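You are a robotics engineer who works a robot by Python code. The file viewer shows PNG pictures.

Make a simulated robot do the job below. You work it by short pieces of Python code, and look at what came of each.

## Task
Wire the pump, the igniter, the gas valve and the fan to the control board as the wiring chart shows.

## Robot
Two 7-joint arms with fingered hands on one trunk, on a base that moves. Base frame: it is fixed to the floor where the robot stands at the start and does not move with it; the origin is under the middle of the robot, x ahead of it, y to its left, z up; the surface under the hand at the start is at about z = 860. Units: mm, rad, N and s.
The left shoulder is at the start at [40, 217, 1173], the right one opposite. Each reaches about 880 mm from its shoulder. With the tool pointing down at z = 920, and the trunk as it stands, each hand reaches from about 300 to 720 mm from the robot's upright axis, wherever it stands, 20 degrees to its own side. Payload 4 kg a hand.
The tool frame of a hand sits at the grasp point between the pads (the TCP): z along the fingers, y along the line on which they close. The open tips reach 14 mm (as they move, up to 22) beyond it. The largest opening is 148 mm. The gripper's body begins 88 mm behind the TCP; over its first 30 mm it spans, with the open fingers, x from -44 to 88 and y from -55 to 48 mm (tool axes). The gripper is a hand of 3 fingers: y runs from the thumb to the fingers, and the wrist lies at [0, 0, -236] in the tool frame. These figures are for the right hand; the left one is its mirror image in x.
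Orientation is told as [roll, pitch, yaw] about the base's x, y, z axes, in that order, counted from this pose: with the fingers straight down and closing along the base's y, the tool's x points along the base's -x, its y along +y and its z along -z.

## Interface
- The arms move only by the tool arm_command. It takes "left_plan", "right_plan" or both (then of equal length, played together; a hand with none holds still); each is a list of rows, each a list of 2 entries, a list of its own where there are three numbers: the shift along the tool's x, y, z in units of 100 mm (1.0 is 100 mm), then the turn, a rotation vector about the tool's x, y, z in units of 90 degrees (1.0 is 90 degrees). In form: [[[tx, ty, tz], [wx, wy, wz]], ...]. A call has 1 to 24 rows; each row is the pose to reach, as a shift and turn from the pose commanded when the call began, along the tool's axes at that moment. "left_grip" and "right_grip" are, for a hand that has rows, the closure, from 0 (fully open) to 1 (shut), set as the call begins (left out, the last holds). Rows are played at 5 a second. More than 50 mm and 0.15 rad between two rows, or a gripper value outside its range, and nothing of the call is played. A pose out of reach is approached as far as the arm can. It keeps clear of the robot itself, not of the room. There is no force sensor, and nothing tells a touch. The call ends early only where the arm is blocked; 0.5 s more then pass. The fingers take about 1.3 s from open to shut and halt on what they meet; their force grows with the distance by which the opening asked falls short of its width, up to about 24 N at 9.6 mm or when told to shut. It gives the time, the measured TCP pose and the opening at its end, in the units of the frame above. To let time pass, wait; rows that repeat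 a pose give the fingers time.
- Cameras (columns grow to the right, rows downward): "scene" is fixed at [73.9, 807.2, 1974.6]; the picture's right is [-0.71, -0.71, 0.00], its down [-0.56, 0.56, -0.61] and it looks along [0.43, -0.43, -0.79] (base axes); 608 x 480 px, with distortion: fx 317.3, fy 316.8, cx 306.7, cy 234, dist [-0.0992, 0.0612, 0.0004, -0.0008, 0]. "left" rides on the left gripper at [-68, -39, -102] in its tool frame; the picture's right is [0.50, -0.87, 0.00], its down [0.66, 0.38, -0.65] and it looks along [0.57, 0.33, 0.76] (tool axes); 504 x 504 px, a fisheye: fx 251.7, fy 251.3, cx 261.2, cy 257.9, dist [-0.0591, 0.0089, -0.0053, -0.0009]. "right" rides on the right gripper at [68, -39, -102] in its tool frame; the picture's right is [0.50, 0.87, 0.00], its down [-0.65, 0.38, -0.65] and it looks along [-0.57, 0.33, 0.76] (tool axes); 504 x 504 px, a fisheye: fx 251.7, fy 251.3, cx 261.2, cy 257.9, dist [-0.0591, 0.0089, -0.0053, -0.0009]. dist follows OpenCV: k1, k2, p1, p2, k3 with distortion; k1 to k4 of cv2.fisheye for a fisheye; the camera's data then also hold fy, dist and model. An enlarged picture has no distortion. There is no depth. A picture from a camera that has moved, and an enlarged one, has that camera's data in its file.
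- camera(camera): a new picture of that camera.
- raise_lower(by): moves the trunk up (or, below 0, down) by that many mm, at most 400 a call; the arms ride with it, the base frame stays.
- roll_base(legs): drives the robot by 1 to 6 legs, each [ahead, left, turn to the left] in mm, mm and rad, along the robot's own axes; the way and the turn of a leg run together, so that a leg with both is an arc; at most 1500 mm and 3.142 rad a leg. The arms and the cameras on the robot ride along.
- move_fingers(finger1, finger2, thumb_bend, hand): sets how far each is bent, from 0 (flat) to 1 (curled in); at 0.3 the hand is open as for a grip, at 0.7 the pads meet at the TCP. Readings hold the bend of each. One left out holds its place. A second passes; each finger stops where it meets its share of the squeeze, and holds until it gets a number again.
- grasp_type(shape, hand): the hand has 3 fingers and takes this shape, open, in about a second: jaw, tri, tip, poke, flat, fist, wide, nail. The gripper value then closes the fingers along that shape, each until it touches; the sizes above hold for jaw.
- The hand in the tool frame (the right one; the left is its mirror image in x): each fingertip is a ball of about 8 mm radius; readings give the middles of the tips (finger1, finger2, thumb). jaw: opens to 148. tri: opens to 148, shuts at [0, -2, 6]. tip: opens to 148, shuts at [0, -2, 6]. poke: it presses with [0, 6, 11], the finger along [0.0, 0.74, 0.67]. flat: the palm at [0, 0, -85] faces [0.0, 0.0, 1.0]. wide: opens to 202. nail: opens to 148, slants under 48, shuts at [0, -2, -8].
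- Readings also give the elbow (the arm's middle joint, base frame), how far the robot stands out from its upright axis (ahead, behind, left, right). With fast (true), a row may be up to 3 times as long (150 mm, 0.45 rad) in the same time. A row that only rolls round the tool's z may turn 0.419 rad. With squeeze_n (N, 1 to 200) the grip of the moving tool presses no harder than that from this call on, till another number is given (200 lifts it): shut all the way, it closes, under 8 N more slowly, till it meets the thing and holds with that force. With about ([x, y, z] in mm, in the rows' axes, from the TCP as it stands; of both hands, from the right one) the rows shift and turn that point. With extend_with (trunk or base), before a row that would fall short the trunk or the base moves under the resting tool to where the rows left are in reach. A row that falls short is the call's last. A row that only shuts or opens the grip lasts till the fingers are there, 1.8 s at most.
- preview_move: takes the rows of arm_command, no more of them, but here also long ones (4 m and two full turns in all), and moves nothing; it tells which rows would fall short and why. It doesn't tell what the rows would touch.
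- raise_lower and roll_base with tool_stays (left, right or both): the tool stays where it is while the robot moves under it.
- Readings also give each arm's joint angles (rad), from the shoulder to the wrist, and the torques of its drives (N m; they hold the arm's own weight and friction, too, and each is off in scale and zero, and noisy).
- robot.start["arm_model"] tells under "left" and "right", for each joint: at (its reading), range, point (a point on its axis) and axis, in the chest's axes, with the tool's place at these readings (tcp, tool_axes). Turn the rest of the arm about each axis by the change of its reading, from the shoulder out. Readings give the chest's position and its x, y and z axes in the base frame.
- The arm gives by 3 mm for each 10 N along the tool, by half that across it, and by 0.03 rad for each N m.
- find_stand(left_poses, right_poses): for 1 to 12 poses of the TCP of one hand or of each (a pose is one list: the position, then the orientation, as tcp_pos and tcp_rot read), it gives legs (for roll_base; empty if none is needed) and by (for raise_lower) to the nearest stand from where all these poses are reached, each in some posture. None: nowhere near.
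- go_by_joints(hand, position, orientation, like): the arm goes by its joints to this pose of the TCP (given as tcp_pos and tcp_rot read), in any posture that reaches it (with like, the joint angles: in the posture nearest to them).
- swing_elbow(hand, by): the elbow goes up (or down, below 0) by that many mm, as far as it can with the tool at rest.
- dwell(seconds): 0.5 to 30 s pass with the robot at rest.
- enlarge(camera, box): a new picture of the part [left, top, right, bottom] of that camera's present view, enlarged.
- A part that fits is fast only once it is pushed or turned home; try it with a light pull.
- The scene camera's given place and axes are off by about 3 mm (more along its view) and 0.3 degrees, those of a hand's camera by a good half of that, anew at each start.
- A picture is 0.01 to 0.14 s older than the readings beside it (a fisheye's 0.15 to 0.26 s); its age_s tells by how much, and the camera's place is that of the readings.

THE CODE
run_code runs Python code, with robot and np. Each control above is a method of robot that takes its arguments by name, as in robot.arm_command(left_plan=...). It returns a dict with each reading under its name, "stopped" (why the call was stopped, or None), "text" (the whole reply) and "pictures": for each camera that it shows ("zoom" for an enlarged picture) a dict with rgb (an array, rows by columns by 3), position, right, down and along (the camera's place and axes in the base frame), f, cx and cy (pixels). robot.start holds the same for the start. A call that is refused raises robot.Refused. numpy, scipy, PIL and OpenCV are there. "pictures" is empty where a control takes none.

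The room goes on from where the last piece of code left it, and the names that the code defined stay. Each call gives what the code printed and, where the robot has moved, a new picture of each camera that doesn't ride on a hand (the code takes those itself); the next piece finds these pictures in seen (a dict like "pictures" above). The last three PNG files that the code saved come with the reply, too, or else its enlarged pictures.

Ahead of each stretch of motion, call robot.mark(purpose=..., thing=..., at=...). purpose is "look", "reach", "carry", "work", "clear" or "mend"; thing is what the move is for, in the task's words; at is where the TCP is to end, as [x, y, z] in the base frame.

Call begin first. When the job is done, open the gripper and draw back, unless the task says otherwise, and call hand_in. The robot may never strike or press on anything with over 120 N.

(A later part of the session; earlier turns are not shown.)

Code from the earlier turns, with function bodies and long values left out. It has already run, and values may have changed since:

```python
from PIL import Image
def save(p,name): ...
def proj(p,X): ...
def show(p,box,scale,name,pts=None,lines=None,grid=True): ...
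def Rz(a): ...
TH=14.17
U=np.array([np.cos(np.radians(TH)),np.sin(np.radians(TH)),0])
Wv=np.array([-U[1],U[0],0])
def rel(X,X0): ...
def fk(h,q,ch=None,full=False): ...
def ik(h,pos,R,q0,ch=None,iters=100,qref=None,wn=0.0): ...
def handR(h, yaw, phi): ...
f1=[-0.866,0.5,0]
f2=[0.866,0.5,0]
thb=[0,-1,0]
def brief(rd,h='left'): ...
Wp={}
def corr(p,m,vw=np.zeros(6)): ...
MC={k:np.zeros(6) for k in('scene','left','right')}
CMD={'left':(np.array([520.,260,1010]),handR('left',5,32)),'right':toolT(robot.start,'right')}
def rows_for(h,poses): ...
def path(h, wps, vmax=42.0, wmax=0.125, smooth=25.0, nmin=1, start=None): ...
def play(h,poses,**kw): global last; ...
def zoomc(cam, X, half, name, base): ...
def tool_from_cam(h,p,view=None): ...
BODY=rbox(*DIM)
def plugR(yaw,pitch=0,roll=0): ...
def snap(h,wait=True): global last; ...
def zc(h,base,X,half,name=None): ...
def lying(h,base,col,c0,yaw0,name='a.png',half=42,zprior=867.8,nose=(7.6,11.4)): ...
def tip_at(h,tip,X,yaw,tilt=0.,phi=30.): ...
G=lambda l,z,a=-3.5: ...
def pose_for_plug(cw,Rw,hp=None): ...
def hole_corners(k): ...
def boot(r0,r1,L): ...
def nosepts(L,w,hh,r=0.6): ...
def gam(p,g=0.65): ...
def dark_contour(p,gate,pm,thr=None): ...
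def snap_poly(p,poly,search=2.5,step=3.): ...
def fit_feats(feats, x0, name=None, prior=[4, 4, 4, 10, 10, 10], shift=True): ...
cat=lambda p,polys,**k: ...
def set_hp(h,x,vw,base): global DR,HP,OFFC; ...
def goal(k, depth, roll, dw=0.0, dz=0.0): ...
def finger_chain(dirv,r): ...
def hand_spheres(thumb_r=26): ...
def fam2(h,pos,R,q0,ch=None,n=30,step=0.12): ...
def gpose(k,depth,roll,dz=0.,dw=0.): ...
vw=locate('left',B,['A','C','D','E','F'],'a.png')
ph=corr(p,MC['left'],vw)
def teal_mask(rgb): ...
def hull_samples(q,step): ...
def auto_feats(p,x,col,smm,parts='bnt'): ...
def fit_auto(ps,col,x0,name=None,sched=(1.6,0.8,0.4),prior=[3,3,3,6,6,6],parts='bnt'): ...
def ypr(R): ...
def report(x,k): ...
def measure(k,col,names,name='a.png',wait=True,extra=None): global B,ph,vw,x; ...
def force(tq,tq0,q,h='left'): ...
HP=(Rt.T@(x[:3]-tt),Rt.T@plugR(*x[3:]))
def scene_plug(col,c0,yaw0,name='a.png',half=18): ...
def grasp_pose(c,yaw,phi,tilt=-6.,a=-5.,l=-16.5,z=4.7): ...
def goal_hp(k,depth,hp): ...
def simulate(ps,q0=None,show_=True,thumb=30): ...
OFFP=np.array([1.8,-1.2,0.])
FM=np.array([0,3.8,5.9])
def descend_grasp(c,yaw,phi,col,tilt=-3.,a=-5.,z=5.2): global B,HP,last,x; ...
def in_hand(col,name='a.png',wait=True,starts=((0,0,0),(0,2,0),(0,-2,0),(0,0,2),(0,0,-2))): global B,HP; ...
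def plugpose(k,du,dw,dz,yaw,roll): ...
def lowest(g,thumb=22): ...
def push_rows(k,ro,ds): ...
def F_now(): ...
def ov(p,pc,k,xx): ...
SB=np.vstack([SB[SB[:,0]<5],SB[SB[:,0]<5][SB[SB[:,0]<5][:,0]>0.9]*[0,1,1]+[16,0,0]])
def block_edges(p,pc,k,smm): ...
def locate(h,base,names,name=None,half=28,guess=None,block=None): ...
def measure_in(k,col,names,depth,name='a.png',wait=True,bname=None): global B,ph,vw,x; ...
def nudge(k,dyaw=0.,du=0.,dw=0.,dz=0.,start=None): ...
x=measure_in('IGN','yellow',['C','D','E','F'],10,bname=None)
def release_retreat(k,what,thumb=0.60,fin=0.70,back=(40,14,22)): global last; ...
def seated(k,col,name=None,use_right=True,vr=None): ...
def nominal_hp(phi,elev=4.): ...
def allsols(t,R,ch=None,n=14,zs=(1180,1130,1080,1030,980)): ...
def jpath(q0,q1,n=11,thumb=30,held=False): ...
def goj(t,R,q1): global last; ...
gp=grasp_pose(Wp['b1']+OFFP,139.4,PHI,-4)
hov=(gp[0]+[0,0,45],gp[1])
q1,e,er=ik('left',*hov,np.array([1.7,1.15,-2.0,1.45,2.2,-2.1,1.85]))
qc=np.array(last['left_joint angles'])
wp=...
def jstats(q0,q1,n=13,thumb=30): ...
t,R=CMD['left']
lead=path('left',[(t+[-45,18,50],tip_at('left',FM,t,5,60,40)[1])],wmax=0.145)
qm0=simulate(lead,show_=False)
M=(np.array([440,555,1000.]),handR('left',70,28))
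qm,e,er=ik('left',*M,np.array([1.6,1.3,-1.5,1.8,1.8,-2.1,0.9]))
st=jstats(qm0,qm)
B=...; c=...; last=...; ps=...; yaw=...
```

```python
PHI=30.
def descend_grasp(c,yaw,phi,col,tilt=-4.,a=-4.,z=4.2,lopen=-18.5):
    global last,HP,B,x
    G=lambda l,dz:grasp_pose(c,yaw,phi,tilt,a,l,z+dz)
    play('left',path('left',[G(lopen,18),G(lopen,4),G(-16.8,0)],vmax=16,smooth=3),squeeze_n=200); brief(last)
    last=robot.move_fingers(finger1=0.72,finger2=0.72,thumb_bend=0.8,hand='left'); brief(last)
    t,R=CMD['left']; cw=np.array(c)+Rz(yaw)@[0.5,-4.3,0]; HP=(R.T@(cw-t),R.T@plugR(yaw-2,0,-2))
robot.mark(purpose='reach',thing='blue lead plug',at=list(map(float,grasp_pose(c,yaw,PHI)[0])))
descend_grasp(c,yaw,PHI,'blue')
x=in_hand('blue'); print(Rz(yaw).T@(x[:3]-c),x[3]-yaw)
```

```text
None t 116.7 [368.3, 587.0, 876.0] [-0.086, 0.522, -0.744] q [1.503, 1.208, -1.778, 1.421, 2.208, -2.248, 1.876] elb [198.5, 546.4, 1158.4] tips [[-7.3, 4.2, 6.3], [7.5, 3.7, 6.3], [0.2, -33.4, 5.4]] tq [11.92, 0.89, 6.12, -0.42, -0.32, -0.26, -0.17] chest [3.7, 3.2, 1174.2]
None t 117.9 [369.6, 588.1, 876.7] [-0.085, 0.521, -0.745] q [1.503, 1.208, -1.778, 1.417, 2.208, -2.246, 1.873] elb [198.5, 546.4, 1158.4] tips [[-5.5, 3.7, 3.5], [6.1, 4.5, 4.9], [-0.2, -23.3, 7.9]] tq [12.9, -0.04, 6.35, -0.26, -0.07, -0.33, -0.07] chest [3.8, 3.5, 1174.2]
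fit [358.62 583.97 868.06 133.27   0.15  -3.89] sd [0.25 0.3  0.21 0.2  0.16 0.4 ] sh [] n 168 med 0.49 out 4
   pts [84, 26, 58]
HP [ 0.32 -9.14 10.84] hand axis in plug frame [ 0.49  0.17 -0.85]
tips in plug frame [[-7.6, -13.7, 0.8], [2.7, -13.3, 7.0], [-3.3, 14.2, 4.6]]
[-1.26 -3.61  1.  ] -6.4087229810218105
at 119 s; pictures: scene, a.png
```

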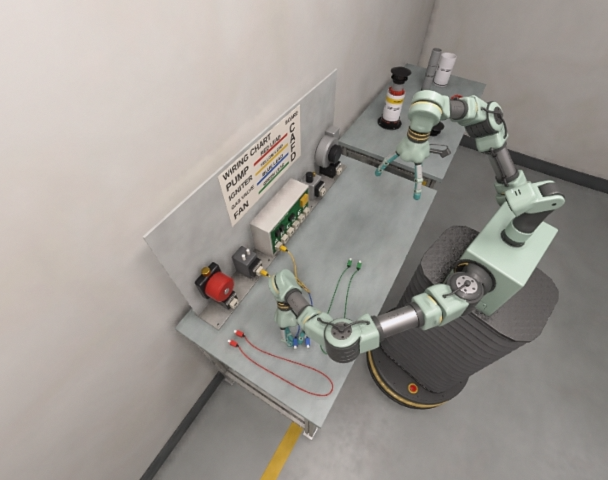

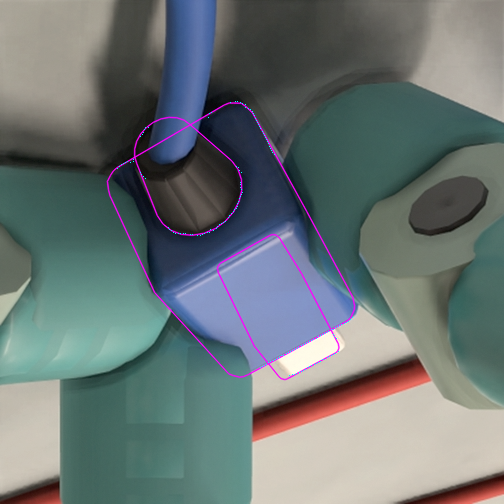

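```python
OFFC=np.array([1.8,-0.8,1.6]); DR=np.eye(3)
t,R=CMD['left']; qc=np.array(last['left_joint angles'])
def pp_(pos,yaw,roll): 
    t,R=pose_for_plug(np.array(pos,float),plugR(yaw,0,roll)); return t,R
wp=[(t+[0,-3,45],R),pp_((372,470,935),105,0),pp_((415,340,940),55,0),pp_((490,215,950),15,-8)]
ps=path('left',wp,smooth=20,wmax=0.14); print(len(ps)); qm=simulate(ps,thumb=22)
so=plugpose('GAS',-58,3,8,TH,-90)
for seed in ([1.35,0.37,-2.01,1.2,1.36,0.58,-0.09],[1.5,0.3,-2.3,1.2,1.6,0.8,-0.1]):
    q1,e,er=ik('left',*so,np.array(seed)); print(q1,e); jpath(qm,q1,9,22)
    qe=simulate([goal('GAS',-18,-90),goal('GAS',18,-90)],q1,thumb=22)
```

```text
18
[369. 586. 893.] [ 1.54  1.2  -1.79  1.42  2.24 -2.29  1.9 ] 0.0 elb [ 198.  548. 1163.] low 873.0 front -100.0
[371. 573. 920.] [ 1.63  1.21 -1.82  1.49  2.34 -2.4   1.98] 0.0 elb [ 197.  549. 1176.] low 901.0 front -105.0
[375. 542. 929.] [ 1.66  1.19 -1.84  1.62  2.38 -2.45  2.02] 0.0 elb [ 203.  546. 1181.] low 909.0 front -118.0
[378. 510. 935.] [ 1.69  1.16 -1.85  1.73  2.41 -2.47  2.04] 0.0 elb [ 214.  541. 1186.] low 915.0 front -132.0
[383. 480. 941.] [ 1.7   1.12 -1.86  1.82  2.43 -2.49  2.05] 0.0 elb [ 226.  533. 1191.] low 920.0 front -147.0
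[388. 455. 943.] [ 1.71  1.08 -1.85  1.9   2.43 -2.5   2.04] 0.0 elb [ 238.  526. 1193.] low 923.0 front -163.0
[393. 433. 944.] [ 1.69  1.04 -1.84  1.97  2.4  -2.5   2.01] 0.0 elb [ 249.  519. 1192.] low 924.0 front -178.0
[399. 412. 945.] [ 1.68  1.01 -1.81  2.03  2.38 -2.51  1.98] 0.0 elb [ 260.  511. 1191.] low 925.0 front -194.0
[405. 391. 946.] [ 1.66  0.97 -1.79  2.09  2.35 -2.52  1.94] 0.0 elb [ 271.  502. 1189.] low 925.0 front -210.0
[410. 370. 946.] [ 1.65  0.93 -1.77  2.14  2.33 -2.53  1.9 ] 0.0 elb [ 282.  493. 1187.] low 926.0 front -213.0
[416. 349. 947.] [ 1.62  0.89 -1.74  2.18  2.3  -2.54  1.86] 0.0 elb [ 293.  484. 1183.] low 927.0 front -213.0
[424. 327. 948.] [ 1.6   0.86 -1.7   2.22  2.27 -2.55  1.8 ] 0.0 elb [ 302.  474. 1177.] low 928.0 front -213.0
[435. 303. 950.] [ 1.55  0.82 -1.63  2.24  2.23 -2.56  1.72] 0.0 elb [ 310.  466. 1168.] low 930.0 front -209.0
[448. 280. 952.] [ 1.5   0.8  -1.54  2.25  2.17 -2.56  1.61] 0.0 elb [ 317.  458. 1155.] low 932.0 front -205.0
[460. 256. 955.] [ 1.43  0.77 -1.45  2.26  2.11 -2.57  1.49] 0.0 elb [ 322.  449. 1138.] low 935.0 front -201.0
[473. 233. 957.] [ 1.36  0.73 -1.34  2.25  2.05 -2.57  1.35] 0.0 elb [ 326.  440. 1119.] low 937.0 front -197.0
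[483. 214. 958.] [ 1.29  0.7  -1.25  2.25  2.   -2.56  1.22] 0.0 elb [ 329.  432. 1101.] low 939.0 front -193.0
[488. 204. 959.] [ 1.26  0.69 -1.21  2.24  1.97 -2.56  1.15] 0.0 elb [ 329.  427. 1091.] low 940.0 front -191.0
[ 1.39  0.46 -1.93  1.38  1.91  0.38 -0.54] 1.3427633454596318e-05
  0.0 [488. 204. 959.] axis [ 0.46  0.18 -0.87] dev 0 low 940.0 front -191.0 elb [ 329.  427. 1091.] R 49
  0.1 [456. 158. 912.] axis [ 0.22  0.02 -0.98] dev 73 low 894.0 front -222.0 elb [ 336.  418. 1092.] R 67
  0.2 [435. 104. 886.] axis [ 0.03 -0.17 -0.98] dev 130 low 865.0 front -231.0 elb [ 342.  409. 1092.] R 91
  0.4 [433.  49. 875.] axis [-0.07 -0.39 -0.92] dev 169 low 852.0 front -211.0 elb [ 348.  400. 1093.] R 120
  0.5 [456.   1. 875.] axis [-0.06 -0.59 -0.81] dev 185 low 849.0 front -192.0 elb [ 353.  391. 1094.] R 150
  0.6 [501. -33. 882.] axis [ 0.05 -0.74 -0.67] dev 174 low 853.0 front -174.0 elb [ 358.  382. 1096.] R 178
  0.8 [564. -45. 893.] axis [ 0.25 -0.82 -0.52] dev 137 low 862.0 front -153.0 elb [ 363.  374. 1097.] R 191
  0.9 [633. -33. 910.] axis [ 0.47 -0.81 -0.36] dev 77 low 870.0 front -97.0 elb [ 367.  365. 1099.] R 186
  1.0 [700.   4. 935.] axis [ 0.69 -0.71 -0.17] dev 0 low 884.0 front -36.0 elb [ 372.  356. 1101.] R 181
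[717.   5. 927.] [ 1.32  0.44 -1.83  1.27  1.71  0.29 -0.35] 0.0 elb [ 371.  347. 1082.] low 876.0 front -19.0
[752.  14. 927.] [ 1.36  0.36 -1.92  1.05  1.23  0.34  0.2 ] 0.0 elb [ 382.  321. 1091.] low 876.0 front 17.0
[ 1.58  0.36 -2.32  1.38  1.86  0.66 -0.35] 4.3985311589357744e-07
  0.0 [488. 204. 959.] axis [ 0.46  0.18 -0.87] dev 0 low 940.0 front -191.0 elb [ 329.  427. 1091.] R 49
  0.1 [451. 151. 907.] axis [ 0.2   0.03 -0.98] dev 83 low 889.0 front -228.0 elb [ 340.  414. 1097.] R 68
  0.2 [424.  94. 876.] axis [ 0.   -0.16 -0.99] dev 148 low 856.0 front -239.0 elb [ 350.  400. 1103.] R 95
  0.4 [420.  38. 860.] axis [-0.1  -0.36 -0.93] dev 192 low 838.0 front -222.0 elb [ 359.  387. 1110.] R 126
  0.5 [444.  -9. 853.] axis [-0.08 -0.55 -0.83] dev 209 low 828.0 front -205.0 elb [ 367.  374. 1118.] R 156
  0.6 [492. -40. 854.] axis [ 0.05 -0.7  -0.72] dev 197 low 826.0 front -187.0 elb [ 374.  361. 1126.] R 173
  0.8 [559. -49. 864.] axis [ 0.26 -0.77 -0.58] dev 155 low 834.0 front -161.0 elb [ 381.  349. 1136.] R 163
  0.9 [632. -33. 890.] axis [ 0.49 -0.78 -0.4 ] dev 87 low 853.0 front -98.0 elb [ 386.  336. 1146.] R 152
  1.0 [700.   4. 935.] axis [ 0.69 -0.71 -0.17] dev 0 low 884.0 front -36.0 elb [ 391.  324. 1156.] R 140
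[717.   5. 927.] [ 1.54  0.33 -2.31  1.27  1.76  0.63 -0.22] 0.0 elb [ 392.  315. 1144.] low 876.0 front -19.0
[752.  14. 927.] [ 1.51  0.28 -2.31  1.05  1.52  0.59  0.09] 0.0 elb [ 396.  296. 1132.] low 876.0 front 17.0
at 119 s; pictures: none, as the robot has not moved
```

```python
def plan_switch(k,wp,seeds=((1.35,0.4,-1.95,1.25,1.6,0.45,-0.3),),cands=((-105,40,50,0,-40),(-100,30,50,-10,-45),(-100,30,55,14,-45),(-95,25,45,0,-55))):
    so=plugpose(k,-60,3,10,TH,-90); res=[]
    for cd in cands:
        M1=plugpose(k,*cd); ps=path('left',wp+[M1],smooth=20,wmax=0.14); qm=simulate(ps,None,False)
        for seed in seeds:
            q1,e,er=ik('left',*so,np.array(seed)); st=jstats(qm,q1,thumb=22); print(cd,len(ps),'qm',qm,'q1',q1,round(e,1),st); res.append((cd,ps,qm,so,q1,st))
    return res
wp=[(t+[0,-3,45],R),pp_((372,470,935),105,0),pp_((415,340,940),55,0),pp_((510,190,950),15,-15)]
res=plan_switch('GAS',wp,seeds=((1.35,0.4,-1.95,1.25,1.6,0.45,-0.3),(1.45,0.35,-2.15,1.25,1.7,0.55,-0.3)))
```

```text
(-105, 40, 50, 0, -40) 23 qm [ 0.99  0.18 -0.6   1.57  1.34 -1.91  0.09] q1 [ 1.4   0.47 -1.94  1.39  1.94  0.39 -0.56] 0.0 (149, 886, -38, 320, 998)
(-105, 40, 50, 0, -40) 23 qm [ 0.99  0.18 -0.6   1.57  1.34 -1.91  0.09] q1 [ 1.5   0.42 -2.14  1.39  1.89  0.53 -0.44] 0.0 (170, 886, -38, 363, 998)
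(-100, 30, 50, -10, -45) 23 qm [ 0.98  0.15 -0.48  1.45  1.45 -1.84 -0.2 ] q1 [ 1.4   0.47 -1.94  1.39  1.94  0.39 -0.56] 0.0 (136, 886, -38, 300, 995)
(-100, 30, 50, -10, -45) 23 qm [ 0.98  0.15 -0.48  1.45  1.45 -1.84 -0.2 ] q1 [ 1.5   0.42 -2.14  1.39  1.89  0.53 -0.44] 0.0 (158, 886, -38, 347, 995)
(-100, 30, 55, 14, -45) 23 qm [ 1.    0.17 -0.67  1.62  1.18 -1.85  0.38] q1 [ 1.4   0.47 -1.94  1.39  1.94  0.39 -0.56] 0.0 (155, 886, -38, 330, 997)
(-100, 30, 55, 14, -45) 23 qm [ 1.    0.17 -0.67  1.62  1.18 -1.85  0.38] q1 [ 1.5   0.42 -2.14  1.39  1.89  0.53 -0.44] 0.0 (176, 885, -38, 375, 997)
(-95, 25, 45, 0, -55) 23 qm [ 0.89  0.16 -0.45  1.52  1.33 -1.66 -0.09] q1 [ 1.4   0.47 -1.94  1.39  1.94  0.39 -0.56] 0.0 (144, 886, -38, 318, 969)
(-95, 25, 45, 0, -55) 23 qm [ 0.89  0.16 -0.45  1.52  1.33 -1.66 -0.09] q1 [ 1.5   0.42 -2.14  1.39  1.89  0.53 -0.44] 0.0 (168, 886, -38, 370, 969)
at 119 s; pictures: none, as the robot has not moved
```

```python
def via(qa,qb,s,pos):
    q=qa+(qb-qa)*s
    for i in range(30):
        p,Rt,pts,axs=fk('left',q,None,True); J=np.cross(axs,p-pts).T[:,:4]
        q[:4]+=J.T@np.linalg.solve(J@J.T+1*np.eye(3),np.array(pos)-p)*0.7
    return q
wp=[(t+[0,-3,45],R),pp_((372,470,935),105,0),pp_((415,345,945),50,0),pp_((480,235,965),0,-5)]
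ps=path('left',wp,smooth=20,wmax=0.14); qm=simulate(ps,None,False); print(len(ps),qm,fk('left',qm,None,True)[2][3])
so=plugpose('GAS',-62,3,14,TH,-90); q1,e,er=ik('left',*so,np.array([1.42,0.4,-2.05,1.25,1.65,0.5,-0.3])); print(q1)
for s_,pos in ((0.5,(610,135,985)),(0.55,(620,125,985))):
    qv=via(qm,q1,s_,pos); print(qv); jpath(qm,qv,6,22); jpath(qv,q1,6,22)
```

```text
20 [ 1.16  0.78 -1.03  2.33  1.96 -2.52  0.78] [ 301.61  455.63 1076.77]
[ 1.46  0.45 -2.04  1.41  1.93  0.46 -0.53]
[ 1.46  0.79 -1.45  1.63  1.95 -1.03  0.13]
  0.0 [475. 225. 974.] axis [ 0.49  0.1  -0.86] dev 0 low 954.0 front -202.0 elb [ 302.  456. 1077.] R 59
  0.2 [472. 201. 949.] axis [ 0.32 -0.01 -0.95] dev 33 low 931.0 front -204.0 elb [ 306.  456. 1090.] R 65
  0.4 [481. 174. 940.] axis [ 0.2  -0.17 -0.97] dev 54 low 919.0 front -193.0 elb [ 310.  456. 1104.] R 81
  0.6 [506. 149. 944.] axis [ 0.17 -0.33 -0.93] dev 58 low 919.0 front -168.0 elb [ 313.  456. 1118.] R 105
  0.8 [550. 133. 959.] axis [ 0.22 -0.48 -0.85] dev 41 low 932.0 front -129.0 elb [ 316.  456. 1132.] R 133
  1.0 [610. 135. 985.] axis [ 0.35 -0.58 -0.73] dev 0 low 955.0 front -74.0 elb [ 317.  457. 1146.] R 163
  0.0 [610. 135. 985.] axis [ 0.35 -0.58 -0.73] dev 0 low 955.0 front -74.0 elb [ 317.  457. 1146.] R 163
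  0.2 [624.  85. 972.] axis [ 0.38 -0.68 -0.62] dev 15 low 941.0 front -73.0 elb [ 332.  437. 1141.] R 176
  0.4 [641.  48. 962.] axis [ 0.43 -0.74 -0.51] dev 21 low 929.0 front -68.0 elb [ 346.  417. 1136.] R 190
  0.6 [660.  22. 953.] axis [ 0.51 -0.76 -0.4 ] dev 20 low 915.0 front -60.0 elb [ 358.  396. 1131.] R 190
  0.8 [678.   7. 945.] axis [ 0.6  -0.75 -0.29] dev 12 low 901.0 front -51.0 elb [ 368.  375. 1127.] R 181
  1.0 [696.   3. 941.] axis [ 0.69 -0.71 -0.17] dev 0 low 890.0 front -40.0 elb [ 377.  353. 1122.] R 171
[ 1.47  0.79 -1.5   1.61  1.94 -0.88  0.06]
  0.0 [475. 225. 974.] axis [ 0.49  0.1  -0.86] dev 0 low 954.0 front -202.0 elb [ 302.  456. 1077.] R 59
  0.2 [469. 196. 946.] axis [ 0.3  -0.03 -0.95] dev 40 low 928.0 front -207.0 elb [ 307.  455. 1091.] R 67
  0.4 [476. 164. 935.] axis [ 0.18 -0.2  -0.96] dev 64 low 914.0 front -198.0 elb [ 311.  455. 1105.] R 85
  0.6 [504. 135. 939.] axis [ 0.15 -0.38 -0.91] dev 69 low 914.0 front -170.0 elb [ 314.  455. 1119.] R 110
  0.8 [553. 119. 956.] axis [ 0.22 -0.54 -0.81] dev 49 low 928.0 front -129.0 elb [ 316.  456. 1133.] R 140
  1.0 [620. 125. 985.] axis [ 0.39 -0.63 -0.67] dev 0 low 954.0 front -68.0 elb [ 318.  456. 1147.] R 172
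  0.0 [620. 125. 985.] axis [ 0.39 -0.63 -0.67] dev 0 low 954.0 front -68.0 elb [ 318.  456. 1147.] R 172
  0.2 [634.  82. 973.] axis [ 0.42 -0.7  -0.58] dev 11 low 942.0 front -66.0 elb [ 333.  437. 1142.] R 184
  0.4 [650.  49. 963.] axis [ 0.47 -0.75 -0.48] dev 15 low 930.0 front -61.0 elb [ 346.  416. 1137.] R 195
  0.6 [666.  25. 954.] axis [ 0.53 -0.76 -0.37] dev 14 low 914.0 front -55.0 elb [ 358.  396. 1132.] R 190
  0.8 [681.  10. 946.] axis [ 0.61 -0.74 -0.27] dev 9 low 901.0 front -48.0 elb [ 368.  374. 1127.] R 180
  1.0 [696.   3. 941.] axis [ 0.69 -0.71 -0.17] dev 0 low 890.0 front -40.0 elb [ 377.  353. 1122.] R 171
at 119 s; pictures: none, as the robot has not moved
```

```python
robot.mark(purpose='carry',thing='blue lead plug to the gas valve socket',at=list(map(float,goal('GAS',10,-90)[0])))
ok=play('left',ps); brief(last)
qm=np.array(last['left_joint angles']); qv=via(qm,q1,0.5,(610,135,985)); s1=jstats(qm,qv,thumb=22); s2=jstats(qv,q1,thumb=22); print(s1,s2)
if ok and s1[1]>900 and s2[1]>880:
    goj(*fk('left',qv),qv); goj(*so,q1)
    play('left',path('left',[goal('GAS',-18,-90)],vmax=12)); 
    x=in_hand('blue','b.png'); brief(last); save(B,'c.png')
```

```text
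None t 123.1 [475.1, 225.0, 974.6] [-0.056, 0.526, -3.061] q [1.29, 0.826, -1.192, 2.347, 1.866, -2.334, 0.726] elb [298.9, 467.0, 1110.6] tips [[-5.8, 1.9, 3.6], [5.8, 3.3, 3.9], [0.2, -24.1, 7.8]] tq [14.08, 1.61, 6.48, 0.14, -0.57, -0.2, -0.16] chest [5.4, 1.8, 1174.5]
(54, 921, -76, 209, 1111) (20, 890, -38, 173, 1123)
None t 125.8 [609.3, 134.7, 985.2] [0.763, -0.026, -2.532] q [1.484, 0.812, -1.487, 1.679, 1.883, -0.981, 0.129] elb [311.9, 457.3, 1154.3] tips [[-5.8, 1.9, 3.6], [5.7, 2.8, 4.2], [0.3, -24.4, 8.7]] tq [17.82, -0.14, 8.22, -0.12, 0.04, 0.72, -0.14] chest [5.9, 1.8, 1174.3]
None t 128.4 [696.0, 3.0, 941.9] [1.396, -0.031, -2.366] q [1.461, 0.469, -2.016, 1.445, 1.99, 0.442, -0.588] elb [378.0, 356.9, 1121.4] tips [[-5.8, 1.9, 3.6], [5.7, 2.8, 4.2], [-0.3, -24.6, 9.5]] tq [20.4, -1.22, 7.0, -0.87, -0.12, 0.74, -0.14] chest [5.1, 0.2, 1169.6]
fit [724.32  -2.29 914.49  14.35   2.3  -87.58] sd [0.28 0.08 0.03 0.13 0.11 0.35] sh [] n 237 med 0.56 out 8
   pts [94, 40, 103]
HP [  0.54 -10.12  12.59] hand axis in plug frame [ 0.5   0.12 -0.86]
tips in plug frame [[-9.1, -13.1, 3.4], [1.2, -13.7, 8.6], [-3.3, 14.0, 3.6]]
None t 130.7 [717.7, 5.3, 926.5] [1.394, -0.031, -2.366] q [1.388, 0.438, -1.943, 1.297, 1.758, 0.365, -0.36] elb [374.3, 347.1, 1099.4] tips [[-5.8, 1.9, 3.6], [5.7, 2.8, 4.2], [-0.3, -24.6, 9.5]] tq [21.49, -0.65, 6.83, -0.37, -0.17, 0.8, -0.09] chest [5.1, 1.4, 1172.3]
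at 131 s; pictures: scene, b.png, c.png
```

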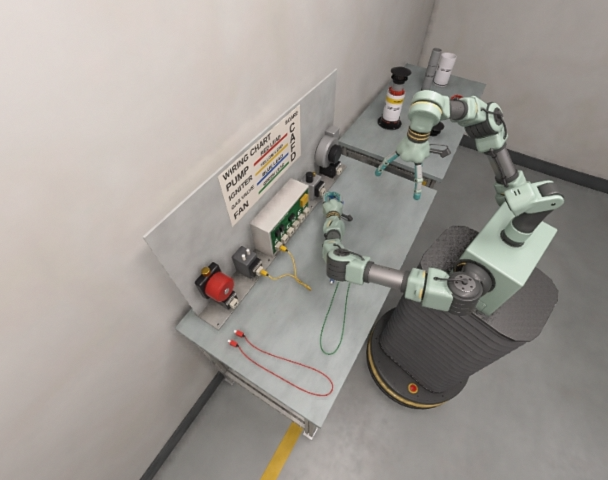

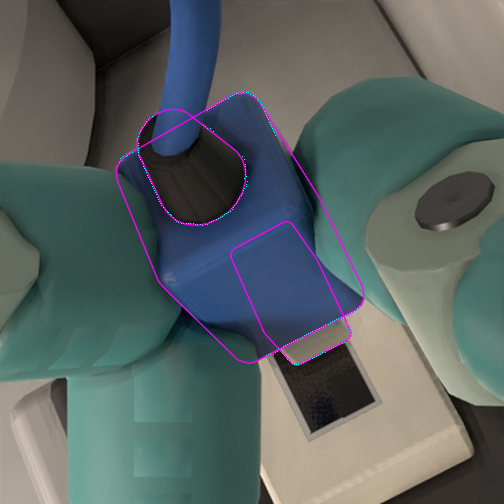

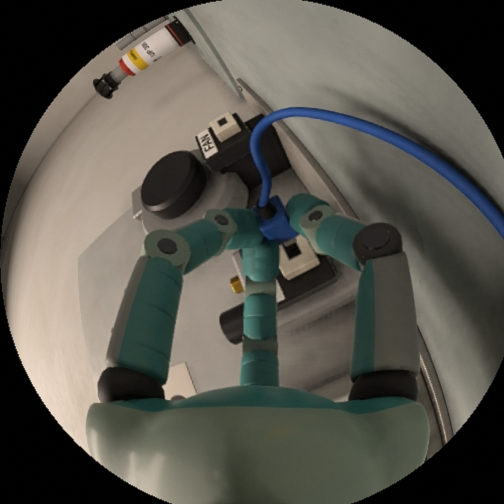

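```python
def measure(k,col,names,name='a.png',wait=True,bname=None):
    global B,vw,ph,x
    B=snap('left',wait); vw=locate('left',B,names,bname,block=k)
    tt,Rt=tool_from_cam('left',B); tt=tt+vw[:3]
    p=zc('left',B,CMD['left'][0]+CMD['left'][1]@(HP[0]+4*HP[1][:,0]),42,'h2'); ph=corr(p,MC['left'],vw)
    x=fit_auto([ph],col,np.r_[tt+Rt@HP[0],ypr(Rt@HP[1])],name); report(x,k)
    print('true-cmd',rel(tt,CMD['left'][0]),'plug in hand',Rt.T@(x[:3]-tt),'was',HP[0],'tq',last['left_joint torques'],'elbow',last['left_elbow'])
    return x
x=measure('GAS','blue',['GAS','FAN'],wait=False,bname='b.png')
set_hp('left',x,vw,B); RO=-89.3; print(lowest(goal('GAS',10,RO)))
play('left',path('left',[goal('GAS',-7,RO),goal('GAS',-3,RO)],vmax=6,wmax=0.03,smooth=2))
x=measure('GAS','blue',['GAS','FAN'],bname='c.png'); brief(last)
```

```text
locate [-1.03 -0.15 -1.81 -0.68  0.33  3.45] sd [0.38 0.26 0.32 0.6  1.89 1.52] {'GAS': 33, 'FAN': 48} block 90 med 0.64
fit [722.39  -1.25 912.29  14.52   2.43 -87.64] sd [0.28 0.08 0.03 0.13 0.11 0.36] sh [] n 242 med 0.55 out 9
   pts [94, 42, 106]
nose tip [-17.14  -0.87  -2.85] yaw 0.31 pitch 2.43 roll -87.64
true-cmd [-1.76  1.02 -2.16] plug in hand [  0.92 -10.2   12.29] was [  0.54 -10.12  12.59] tq [21.49, -0.65, 6.83, -0.37, -0.17, 0.8, -0.09] elbow [374.3, 347.1, 1099.4]
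([(41, 872.6), (42, 872.6), (40, 875.6), (43, 876.4)], 'wrist', np.float64(898.1))
locate [-1.03  0.24 -1.33  0.84  0.59  1.84] sd [0.42 0.25 0.3  0.69 1.9  1.65] {'GAS': 20, 'FAN': 48} block 52 med 0.33
fit [735.42   2.37 914.86  14.25   0.19 -89.25] sd [0.28 0.08 0.04 0.13 0.11 0.36] sh [] n 243 med 0.57 out 8
   pts [92, 42, 109]
nose tip [-3.6  -0.66  0.63] yaw 0.04 pitch 0.19 roll -89.25
true-cmd [-2.26  0.57 -1.36] plug in hand [  0.73 -10.3   12.42] was [  0.9  -10.2   12.29] tq [21.43, -0.53, 7.01, -0.45, -0.05, 0.85, -0.09] elbow [373.5, 343.5, 1089.0]
None t 132.5 [728.8, 9.7, 927.7] [1.444, -0.01, -2.37] q [1.358, 0.421, -1.922, 1.215, 1.541, 0.408, -0.199] elb [373.5, 343.5, 1089.0] tips [[-5.8, 1.9, 3.6], [5.7, 2.8, 4.2], [-0.3, -24.6, 9.5]] tq [21.43, -0.53, 7.01, -0.45, -0.05, 0.85, -0.09] chest [5.1, 1.4, 1172.3]
at 133 s; pictures: scene, b.png, c.png, a.png
```

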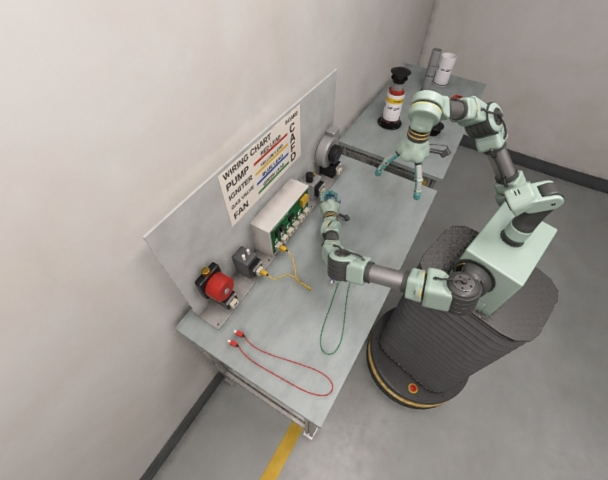

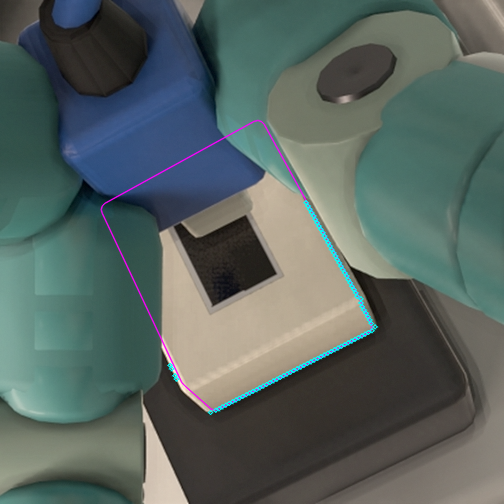

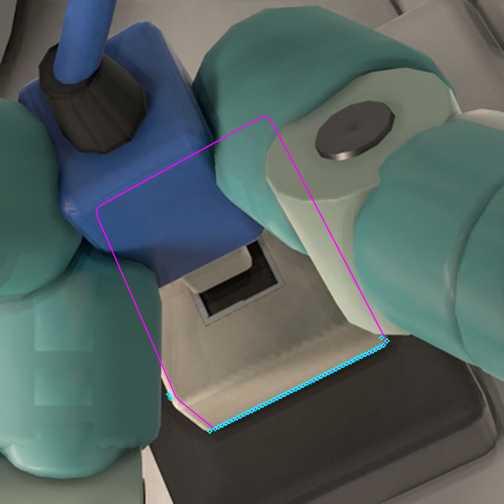

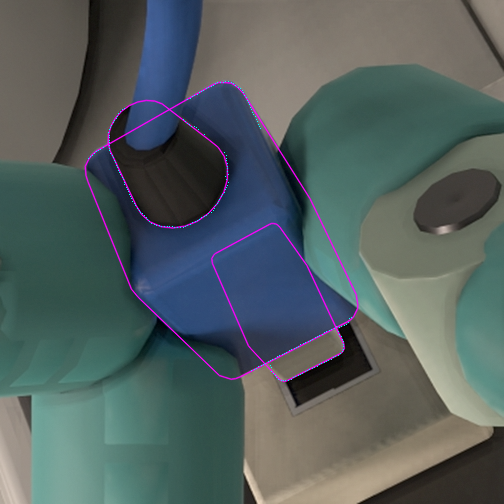

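```python
brief(last)
print(x, RO)
```

```text
None t 132.5 [728.8, 9.7, 927.7] [1.444, -0.01, -2.37] q [1.358, 0.421, -1.922, 1.215, 1.541, 0.408, -0.199] elb [373.5, 343.5, 1089.0] tips [[-5.8, 1.9, 3.6], [5.7, 2.8, 4.2], [-0.3, -24.6, 9.5]] tq [21.43, -0.53, 7.01, -0.45, -0.05, 0.85, -0.09] chest [5.1, 1.4, 1172.3]
[735.42   2.37 914.86  14.25   0.19 -89.25] -89.3
at 133 s; pictures: none, as the robot has not moved
```

```python
set_hp('left',x,vw,B); tq0=np.array(last['left_joint torques'])
robot.mark(purpose='work',thing='blue plug into the gas valve socket',at=list(map(float,goal('GAS',15,-90)[0])))
play('left',push_rows('GAS',RO,(-2,-0.5,1.5,3.5,5.5,7.5))); F=F_now(); print(F)
brief(last)
```

```text
[ 6.97 -1.52 -0.61]
None t 134.3 [736.6, 11.8, 927.5] [1.444, -0.005, -2.376] q [1.37, 0.396, -1.955, 1.155, 1.438, 0.428, -0.075] elb [380.3, 329.4, 1093.7] tips [[-7.8, 1.2, 5.1], [5.3, 1.8, 2.9], [-0.3, -24.6, 9.5]] tq [23.82, 0.59, 6.69, -3.46, 0.28, 0.97, -0.13] chest [3.2, 2.4, 1171.6]
at 134 s; pictures: scene
```

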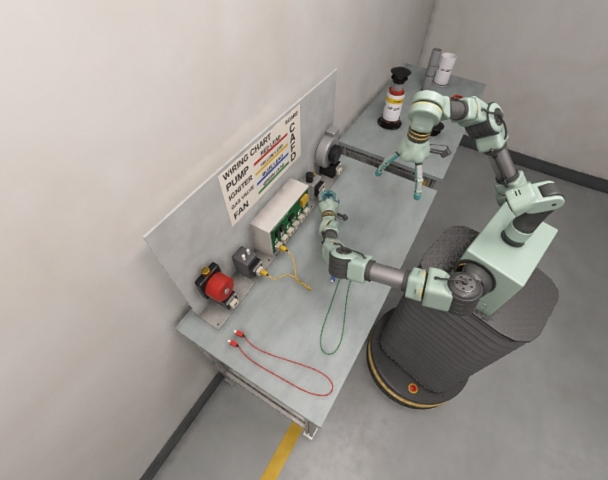

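```python
play('left',push_rows('GAS',RO,(9.5,11.5,13.5,15))); print(F_now())
x=measure_in('GAS','blue',['FAN'],8,bname='b.png'); brief(last)
```

```text
[ 5.32 -0.64  3.03]
locate [ 1.31 -1.01 -0.38  0.37  0.31  0.42] sd [0.75 0.72 0.51 1.78 1.95 1.83] {'FAN': 48} block 1 med 0.37
fit [747.23   3.35 915.48  14.88   2.92 -88.79] sd [0.33 0.09 0.1  0.18 0.45 0.49] sh [] n 187 med 0.42 out 1
   pts [69, 118]
nose tip [ 8.06 -2.36  0.15] yaw 0.67 pitch 2.92 roll -88.79
true-cmd [-3.34 -1.94 -4.68] plug in hand [-3.74 -6.16  7.96] was [  0.71 -10.29  12.44] F [ 8.06 -1.76  3.53] elbow [380.9, 326.9, 1092.6]
tips in plug frame [[-3.5, -13.3, -0.1], [6.9, -13.1, 5.7], [2.8, 12.5, 4.5]]
None t 136.2 [745.5, 13.5, 923.2] [1.446, -0.008, -2.372] q [1.372, 0.375, -1.979, 1.103, 1.384, 0.452, -0.003] elb [380.9, 326.9, 1092.6] tips [[-6.5, 7.0, 5.2], [5.4, 6.5, 5.3], [0.6, -18.9, 6.5]] tq [26.89, 0.72, 8.81, -3.96, 0.4, 1.74, -0.12] chest [3.6, 0.3, 1171.3]
at 136 s; pictures: scene, b.png, a.png
```

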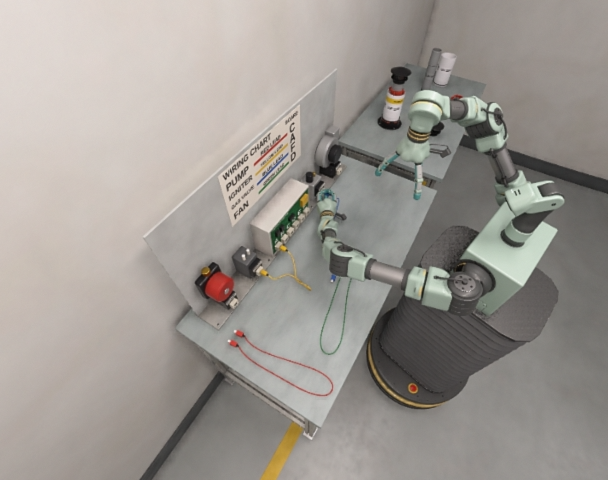

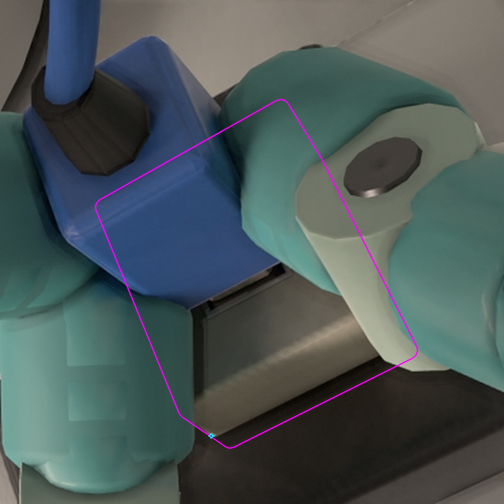

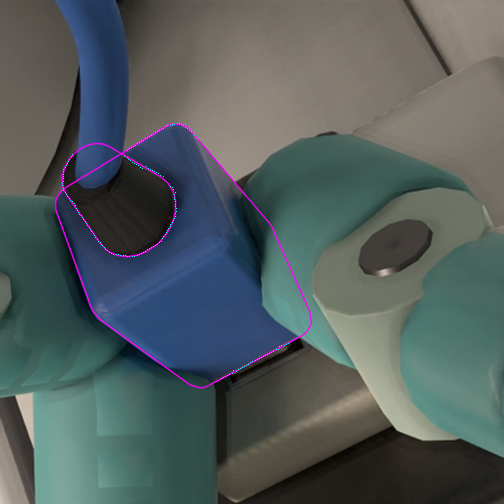

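```python
save(B,'a.png')
rc=robot.camera(camera='right')['pictures']['right']
p=zoomc('right',Wp['GAS']-10*U,70,None,rc); save(gam(p,0.8),'b.png')
sc=robot.camera(camera='scene')['pictures']['scene']
p=zoomc('scene',Wp['GAS']-10*U,90,None,sc); save(gam(p,0.8),'c.png')
print(last['text'])
```

```text
time_s: 136.2
left_tcp_pos: [745.5, 13.5, 923.2]
left_tcp_rot: [1.446, -0.008, -2.372]
left_opening: 11.6
left_shape: fingers
left_bend: [0.69, 0.71, 0.65]
left_fingertips: [[-6.5, 7.0, 5.2], [5.4, 6.5, 5.3], [0.6, -18.9, 6.5]]
left_joint angles: [1.372, 0.375, -1.979, 1.103, 1.384, 0.452, -0.003]
left_joint torques: [26.89, 0.72, 8.81, -3.96, 0.4, 1.74, -0.12]
left_elbow: [380.9, 326.9, 1092.6]
right_tcp_pos: [375.0, 75.1, 1307.2]
right_tcp_rot: [-0.002, 0.001, 0.001]
right_opening: 147.9
right_shape: jaw
right_bend: [0.3, 0.3, 0.3]
right_fingertips: [[70.6, 41.1, 5.5], [-71.5, 40.4, 5.9], [-0.3, -82.0, 6.3]]
right_joint angles: [2.409, -0.042, -1.557, 1.134, -1.676, 2.382, 1.983]
right_joint torques: [13.23, 4.94, 5.32, -3.93, 0.05, -0.05, 0.07]
right_elbow: [281.6, -169.1, 1442.7]
trunk travel left (down, up): [-344.0, 162.0]
robot x, y, heading: [3.7, -3.2, -0.001]
stands out: [768.0, 276.0, 405.0, 276.0]
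chest position: [3.6, 0.3, 1171.3]
chest axes: [[1.0, -0.0001, -0.0041], [0.0001, 1.0, -0.001], [0.0041, 0.001, 1.0]]
at 136 s; pictures: a.png, b.png, c.png
```

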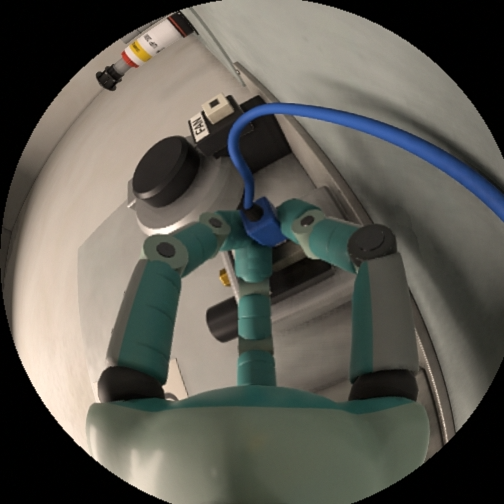

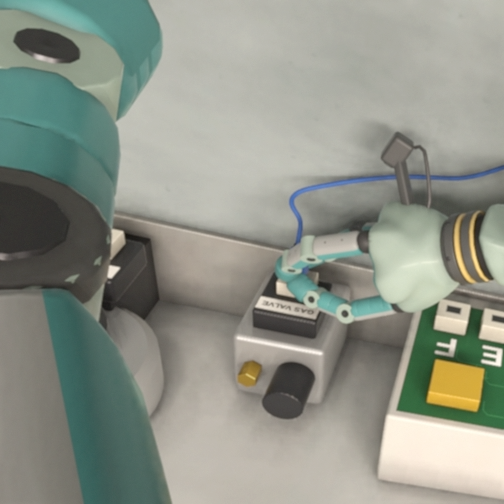

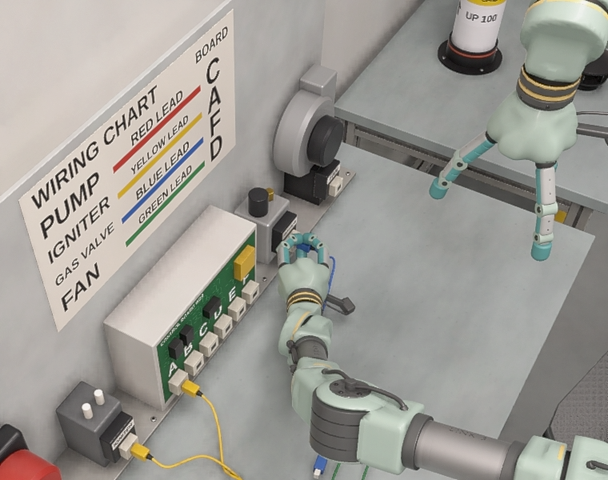

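```python
p=zoomc('right',Wp['GAS']-10*U,22,None,rc); save(gam(p,0.8),'a.png')
p=zoomc('scene',Wp['GAS']-10*U,25,None,sc); save(gam(p,0.8),'b.png')
p=zoomc('left',Wp['GAS'],90,None,B); save(gam(p,0.7),'c.png')
```

```text
at 136 s; pictures: a.png, b.png, c.png
```

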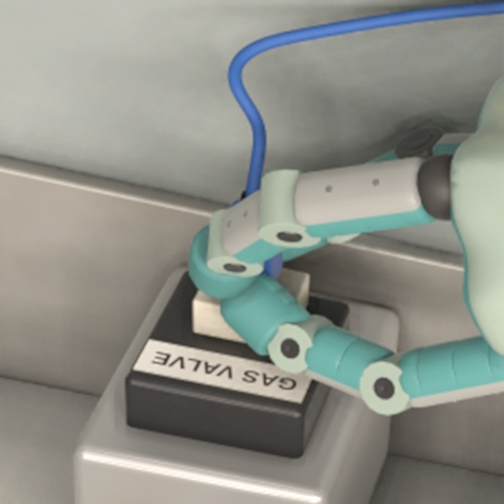

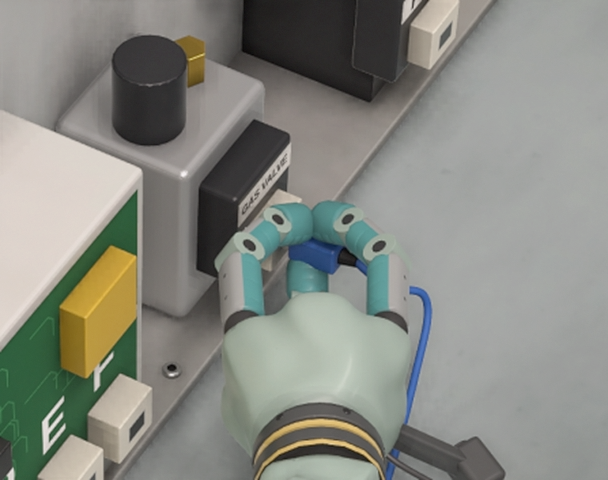

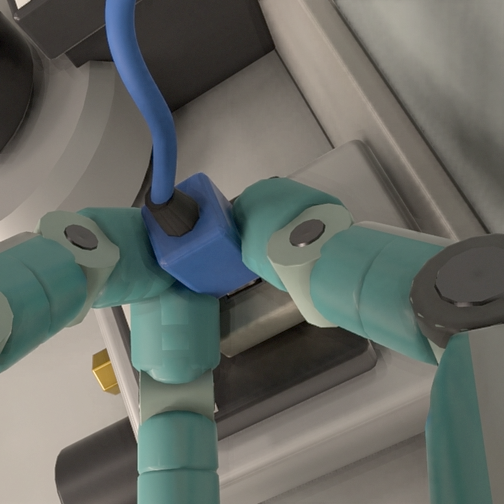

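```python
print(SB.min(0),SB.max(0), BODY.min(0),BODY.max(0))
print(f1,f2,thb)
tt,Rt=tool_from_cam('left',B); tt=tt+vw[:3]
tips=np.array(last['left_fingertips'])@Rt.T+tt
print([rel(t,Wp['GAS']) for t in tips])
print('cmd',CMD['left'][0],'OFFC',OFFC,'read',last['left_tcp_pos'])
img=seated('GAS','blue'); Image.fromarray(img).save('a.png')
```

```text
[  0.  -14.5 -12.5] [16.  14.5 12.5] [-13.  -8.  -8.] [13.  8.  8.]
[-0.866, 0.5, 0] [0.866, 0.5, 0] [0, -1, 0]
[array([-17.74,  -3.01,  14.74]), array([-7.41,  2.89, 14.13]), array([-12.76,   2.14, -11.17])]
cmd [747.77  13.81 927.25] OFFC [2.33 0.   1.36] read [745.5, 13.5, 923.2]
GAS depth,yaw,pitch,w,z [ 8.88  0.85 -0.61 -0.03  0.02] sd [0.27 1.74 1.9  0.29 0.29]
at 136 s; pictures: a.png
```

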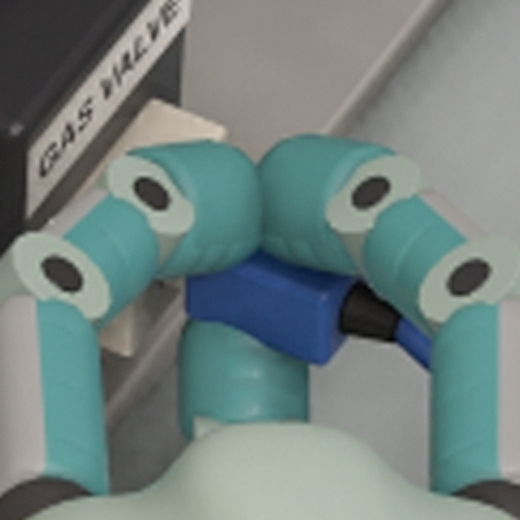

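```python
robot.mark(purpose='work',thing='press the blue plug home in the gas valve',at=list(map(float,nudge('GAS',0,3.5,-0.5)[0])))
play('left',[nudge('GAS',0,1.75,-0.25,-0.3),nudge('GAS',0,3.5,-0.5,-0.6)]); print(F_now()); brief(last)
x=measure_in('GAS','blue',['FAN'],9)
img=seated('GAS','blue'); Image.fromarray(img).save('b.png')
```

```text
[11.05 -3.1  -1.57]
None t 137.2 [747.1, 13.6, 926.9] [1.448, -0.009, -2.373] q [1.379, 0.365, -1.991, 1.084, 1.36, 0.463, 0.031] elb [380.6, 321.9, 1091.0] tips [[-8.3, 1.4, 5.2], [2.8, 3.3, 3.8], [-0.3, -23.4, 8.0]] tq [24.25, 0.91, 6.64, -4.91, 0.5, 0.74, -0.09] chest [2.7, 1.3, 1172.0]
locate [ 1.12 -1.31 -0.27 -0.01  0.2   0.05] sd [1.02 0.99 0.51 1.94 1.96 1.85] {'FAN': 48} block 0 med 0.32
fit [747.31   3.32 913.45  14.53  -2.85 -90.45] sd [0.26 0.08 0.06 0.16 0.22 0.34] sh [] n 204 med 0.43 out 2
   pts [93, 111]
nose tip [ 8.13 -2.55  0.44] yaw 0.32 pitch -2.85 roll -90.45
true-cmd [-4.75 -1.86 -1.52] plug in hand [ -5.26 -10.92   7.19] was [  0.71 -10.29  12.44] F [12.39 -4.1  -2.19] elbow [380.6, 321.9, 1091.0]
tips in plug frame [[-2.1, -12.6, -1.2], [6.6, -12.9, 5.3], [3.2, 12.7, 3.1]]
GAS depth,yaw,pitch,w,z [ 8.96  0.68 -0.84 -0.05  0.04] sd [0.23 1.79 1.77 0.28 0.29]
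at 138 s; pictures: scene, a.png, b.png
```

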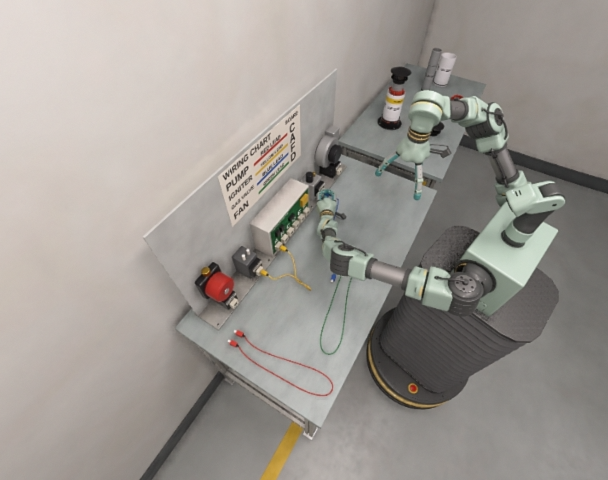

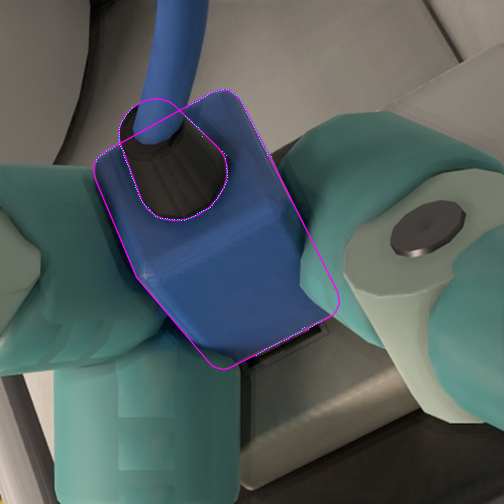

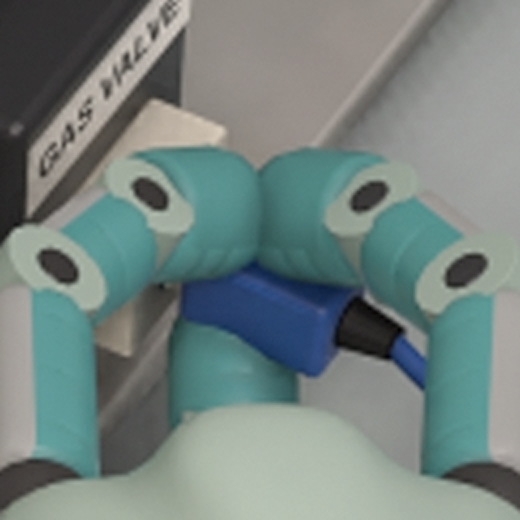

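```python
pb=zoomc('left',Wp['GAS']+3*Wv,32,None,B)
pc=corr(pb,MC['left'],vw)
def boxlines(pc,k):
    C=np.array([[u,w,z] for u in (0,16) for w in (-14.5,14.5) for z in (-12.5,12.5)])@Rz(TH).T+Wp[k]; q=proj(pc,C)
    L=[(q[i],q[j]) for i in range(8) for j in range(i+1,8) if bin(i^j).count('1')==1]
    h=proj(pc,hole_corners(k)); return L+[(h[i],h[(i+1)%4]) for i in range(4)]
im=gam(pb,0.55)
a=show(im,(0,0,504,504),2,'a.png',grid=True)
b=show(im,(0,0,504,504),2,'b.png',lines=boxlines(pc,'GAS'),grid=False)
```

```text
at 138 s; pictures: a.png, b.png
```

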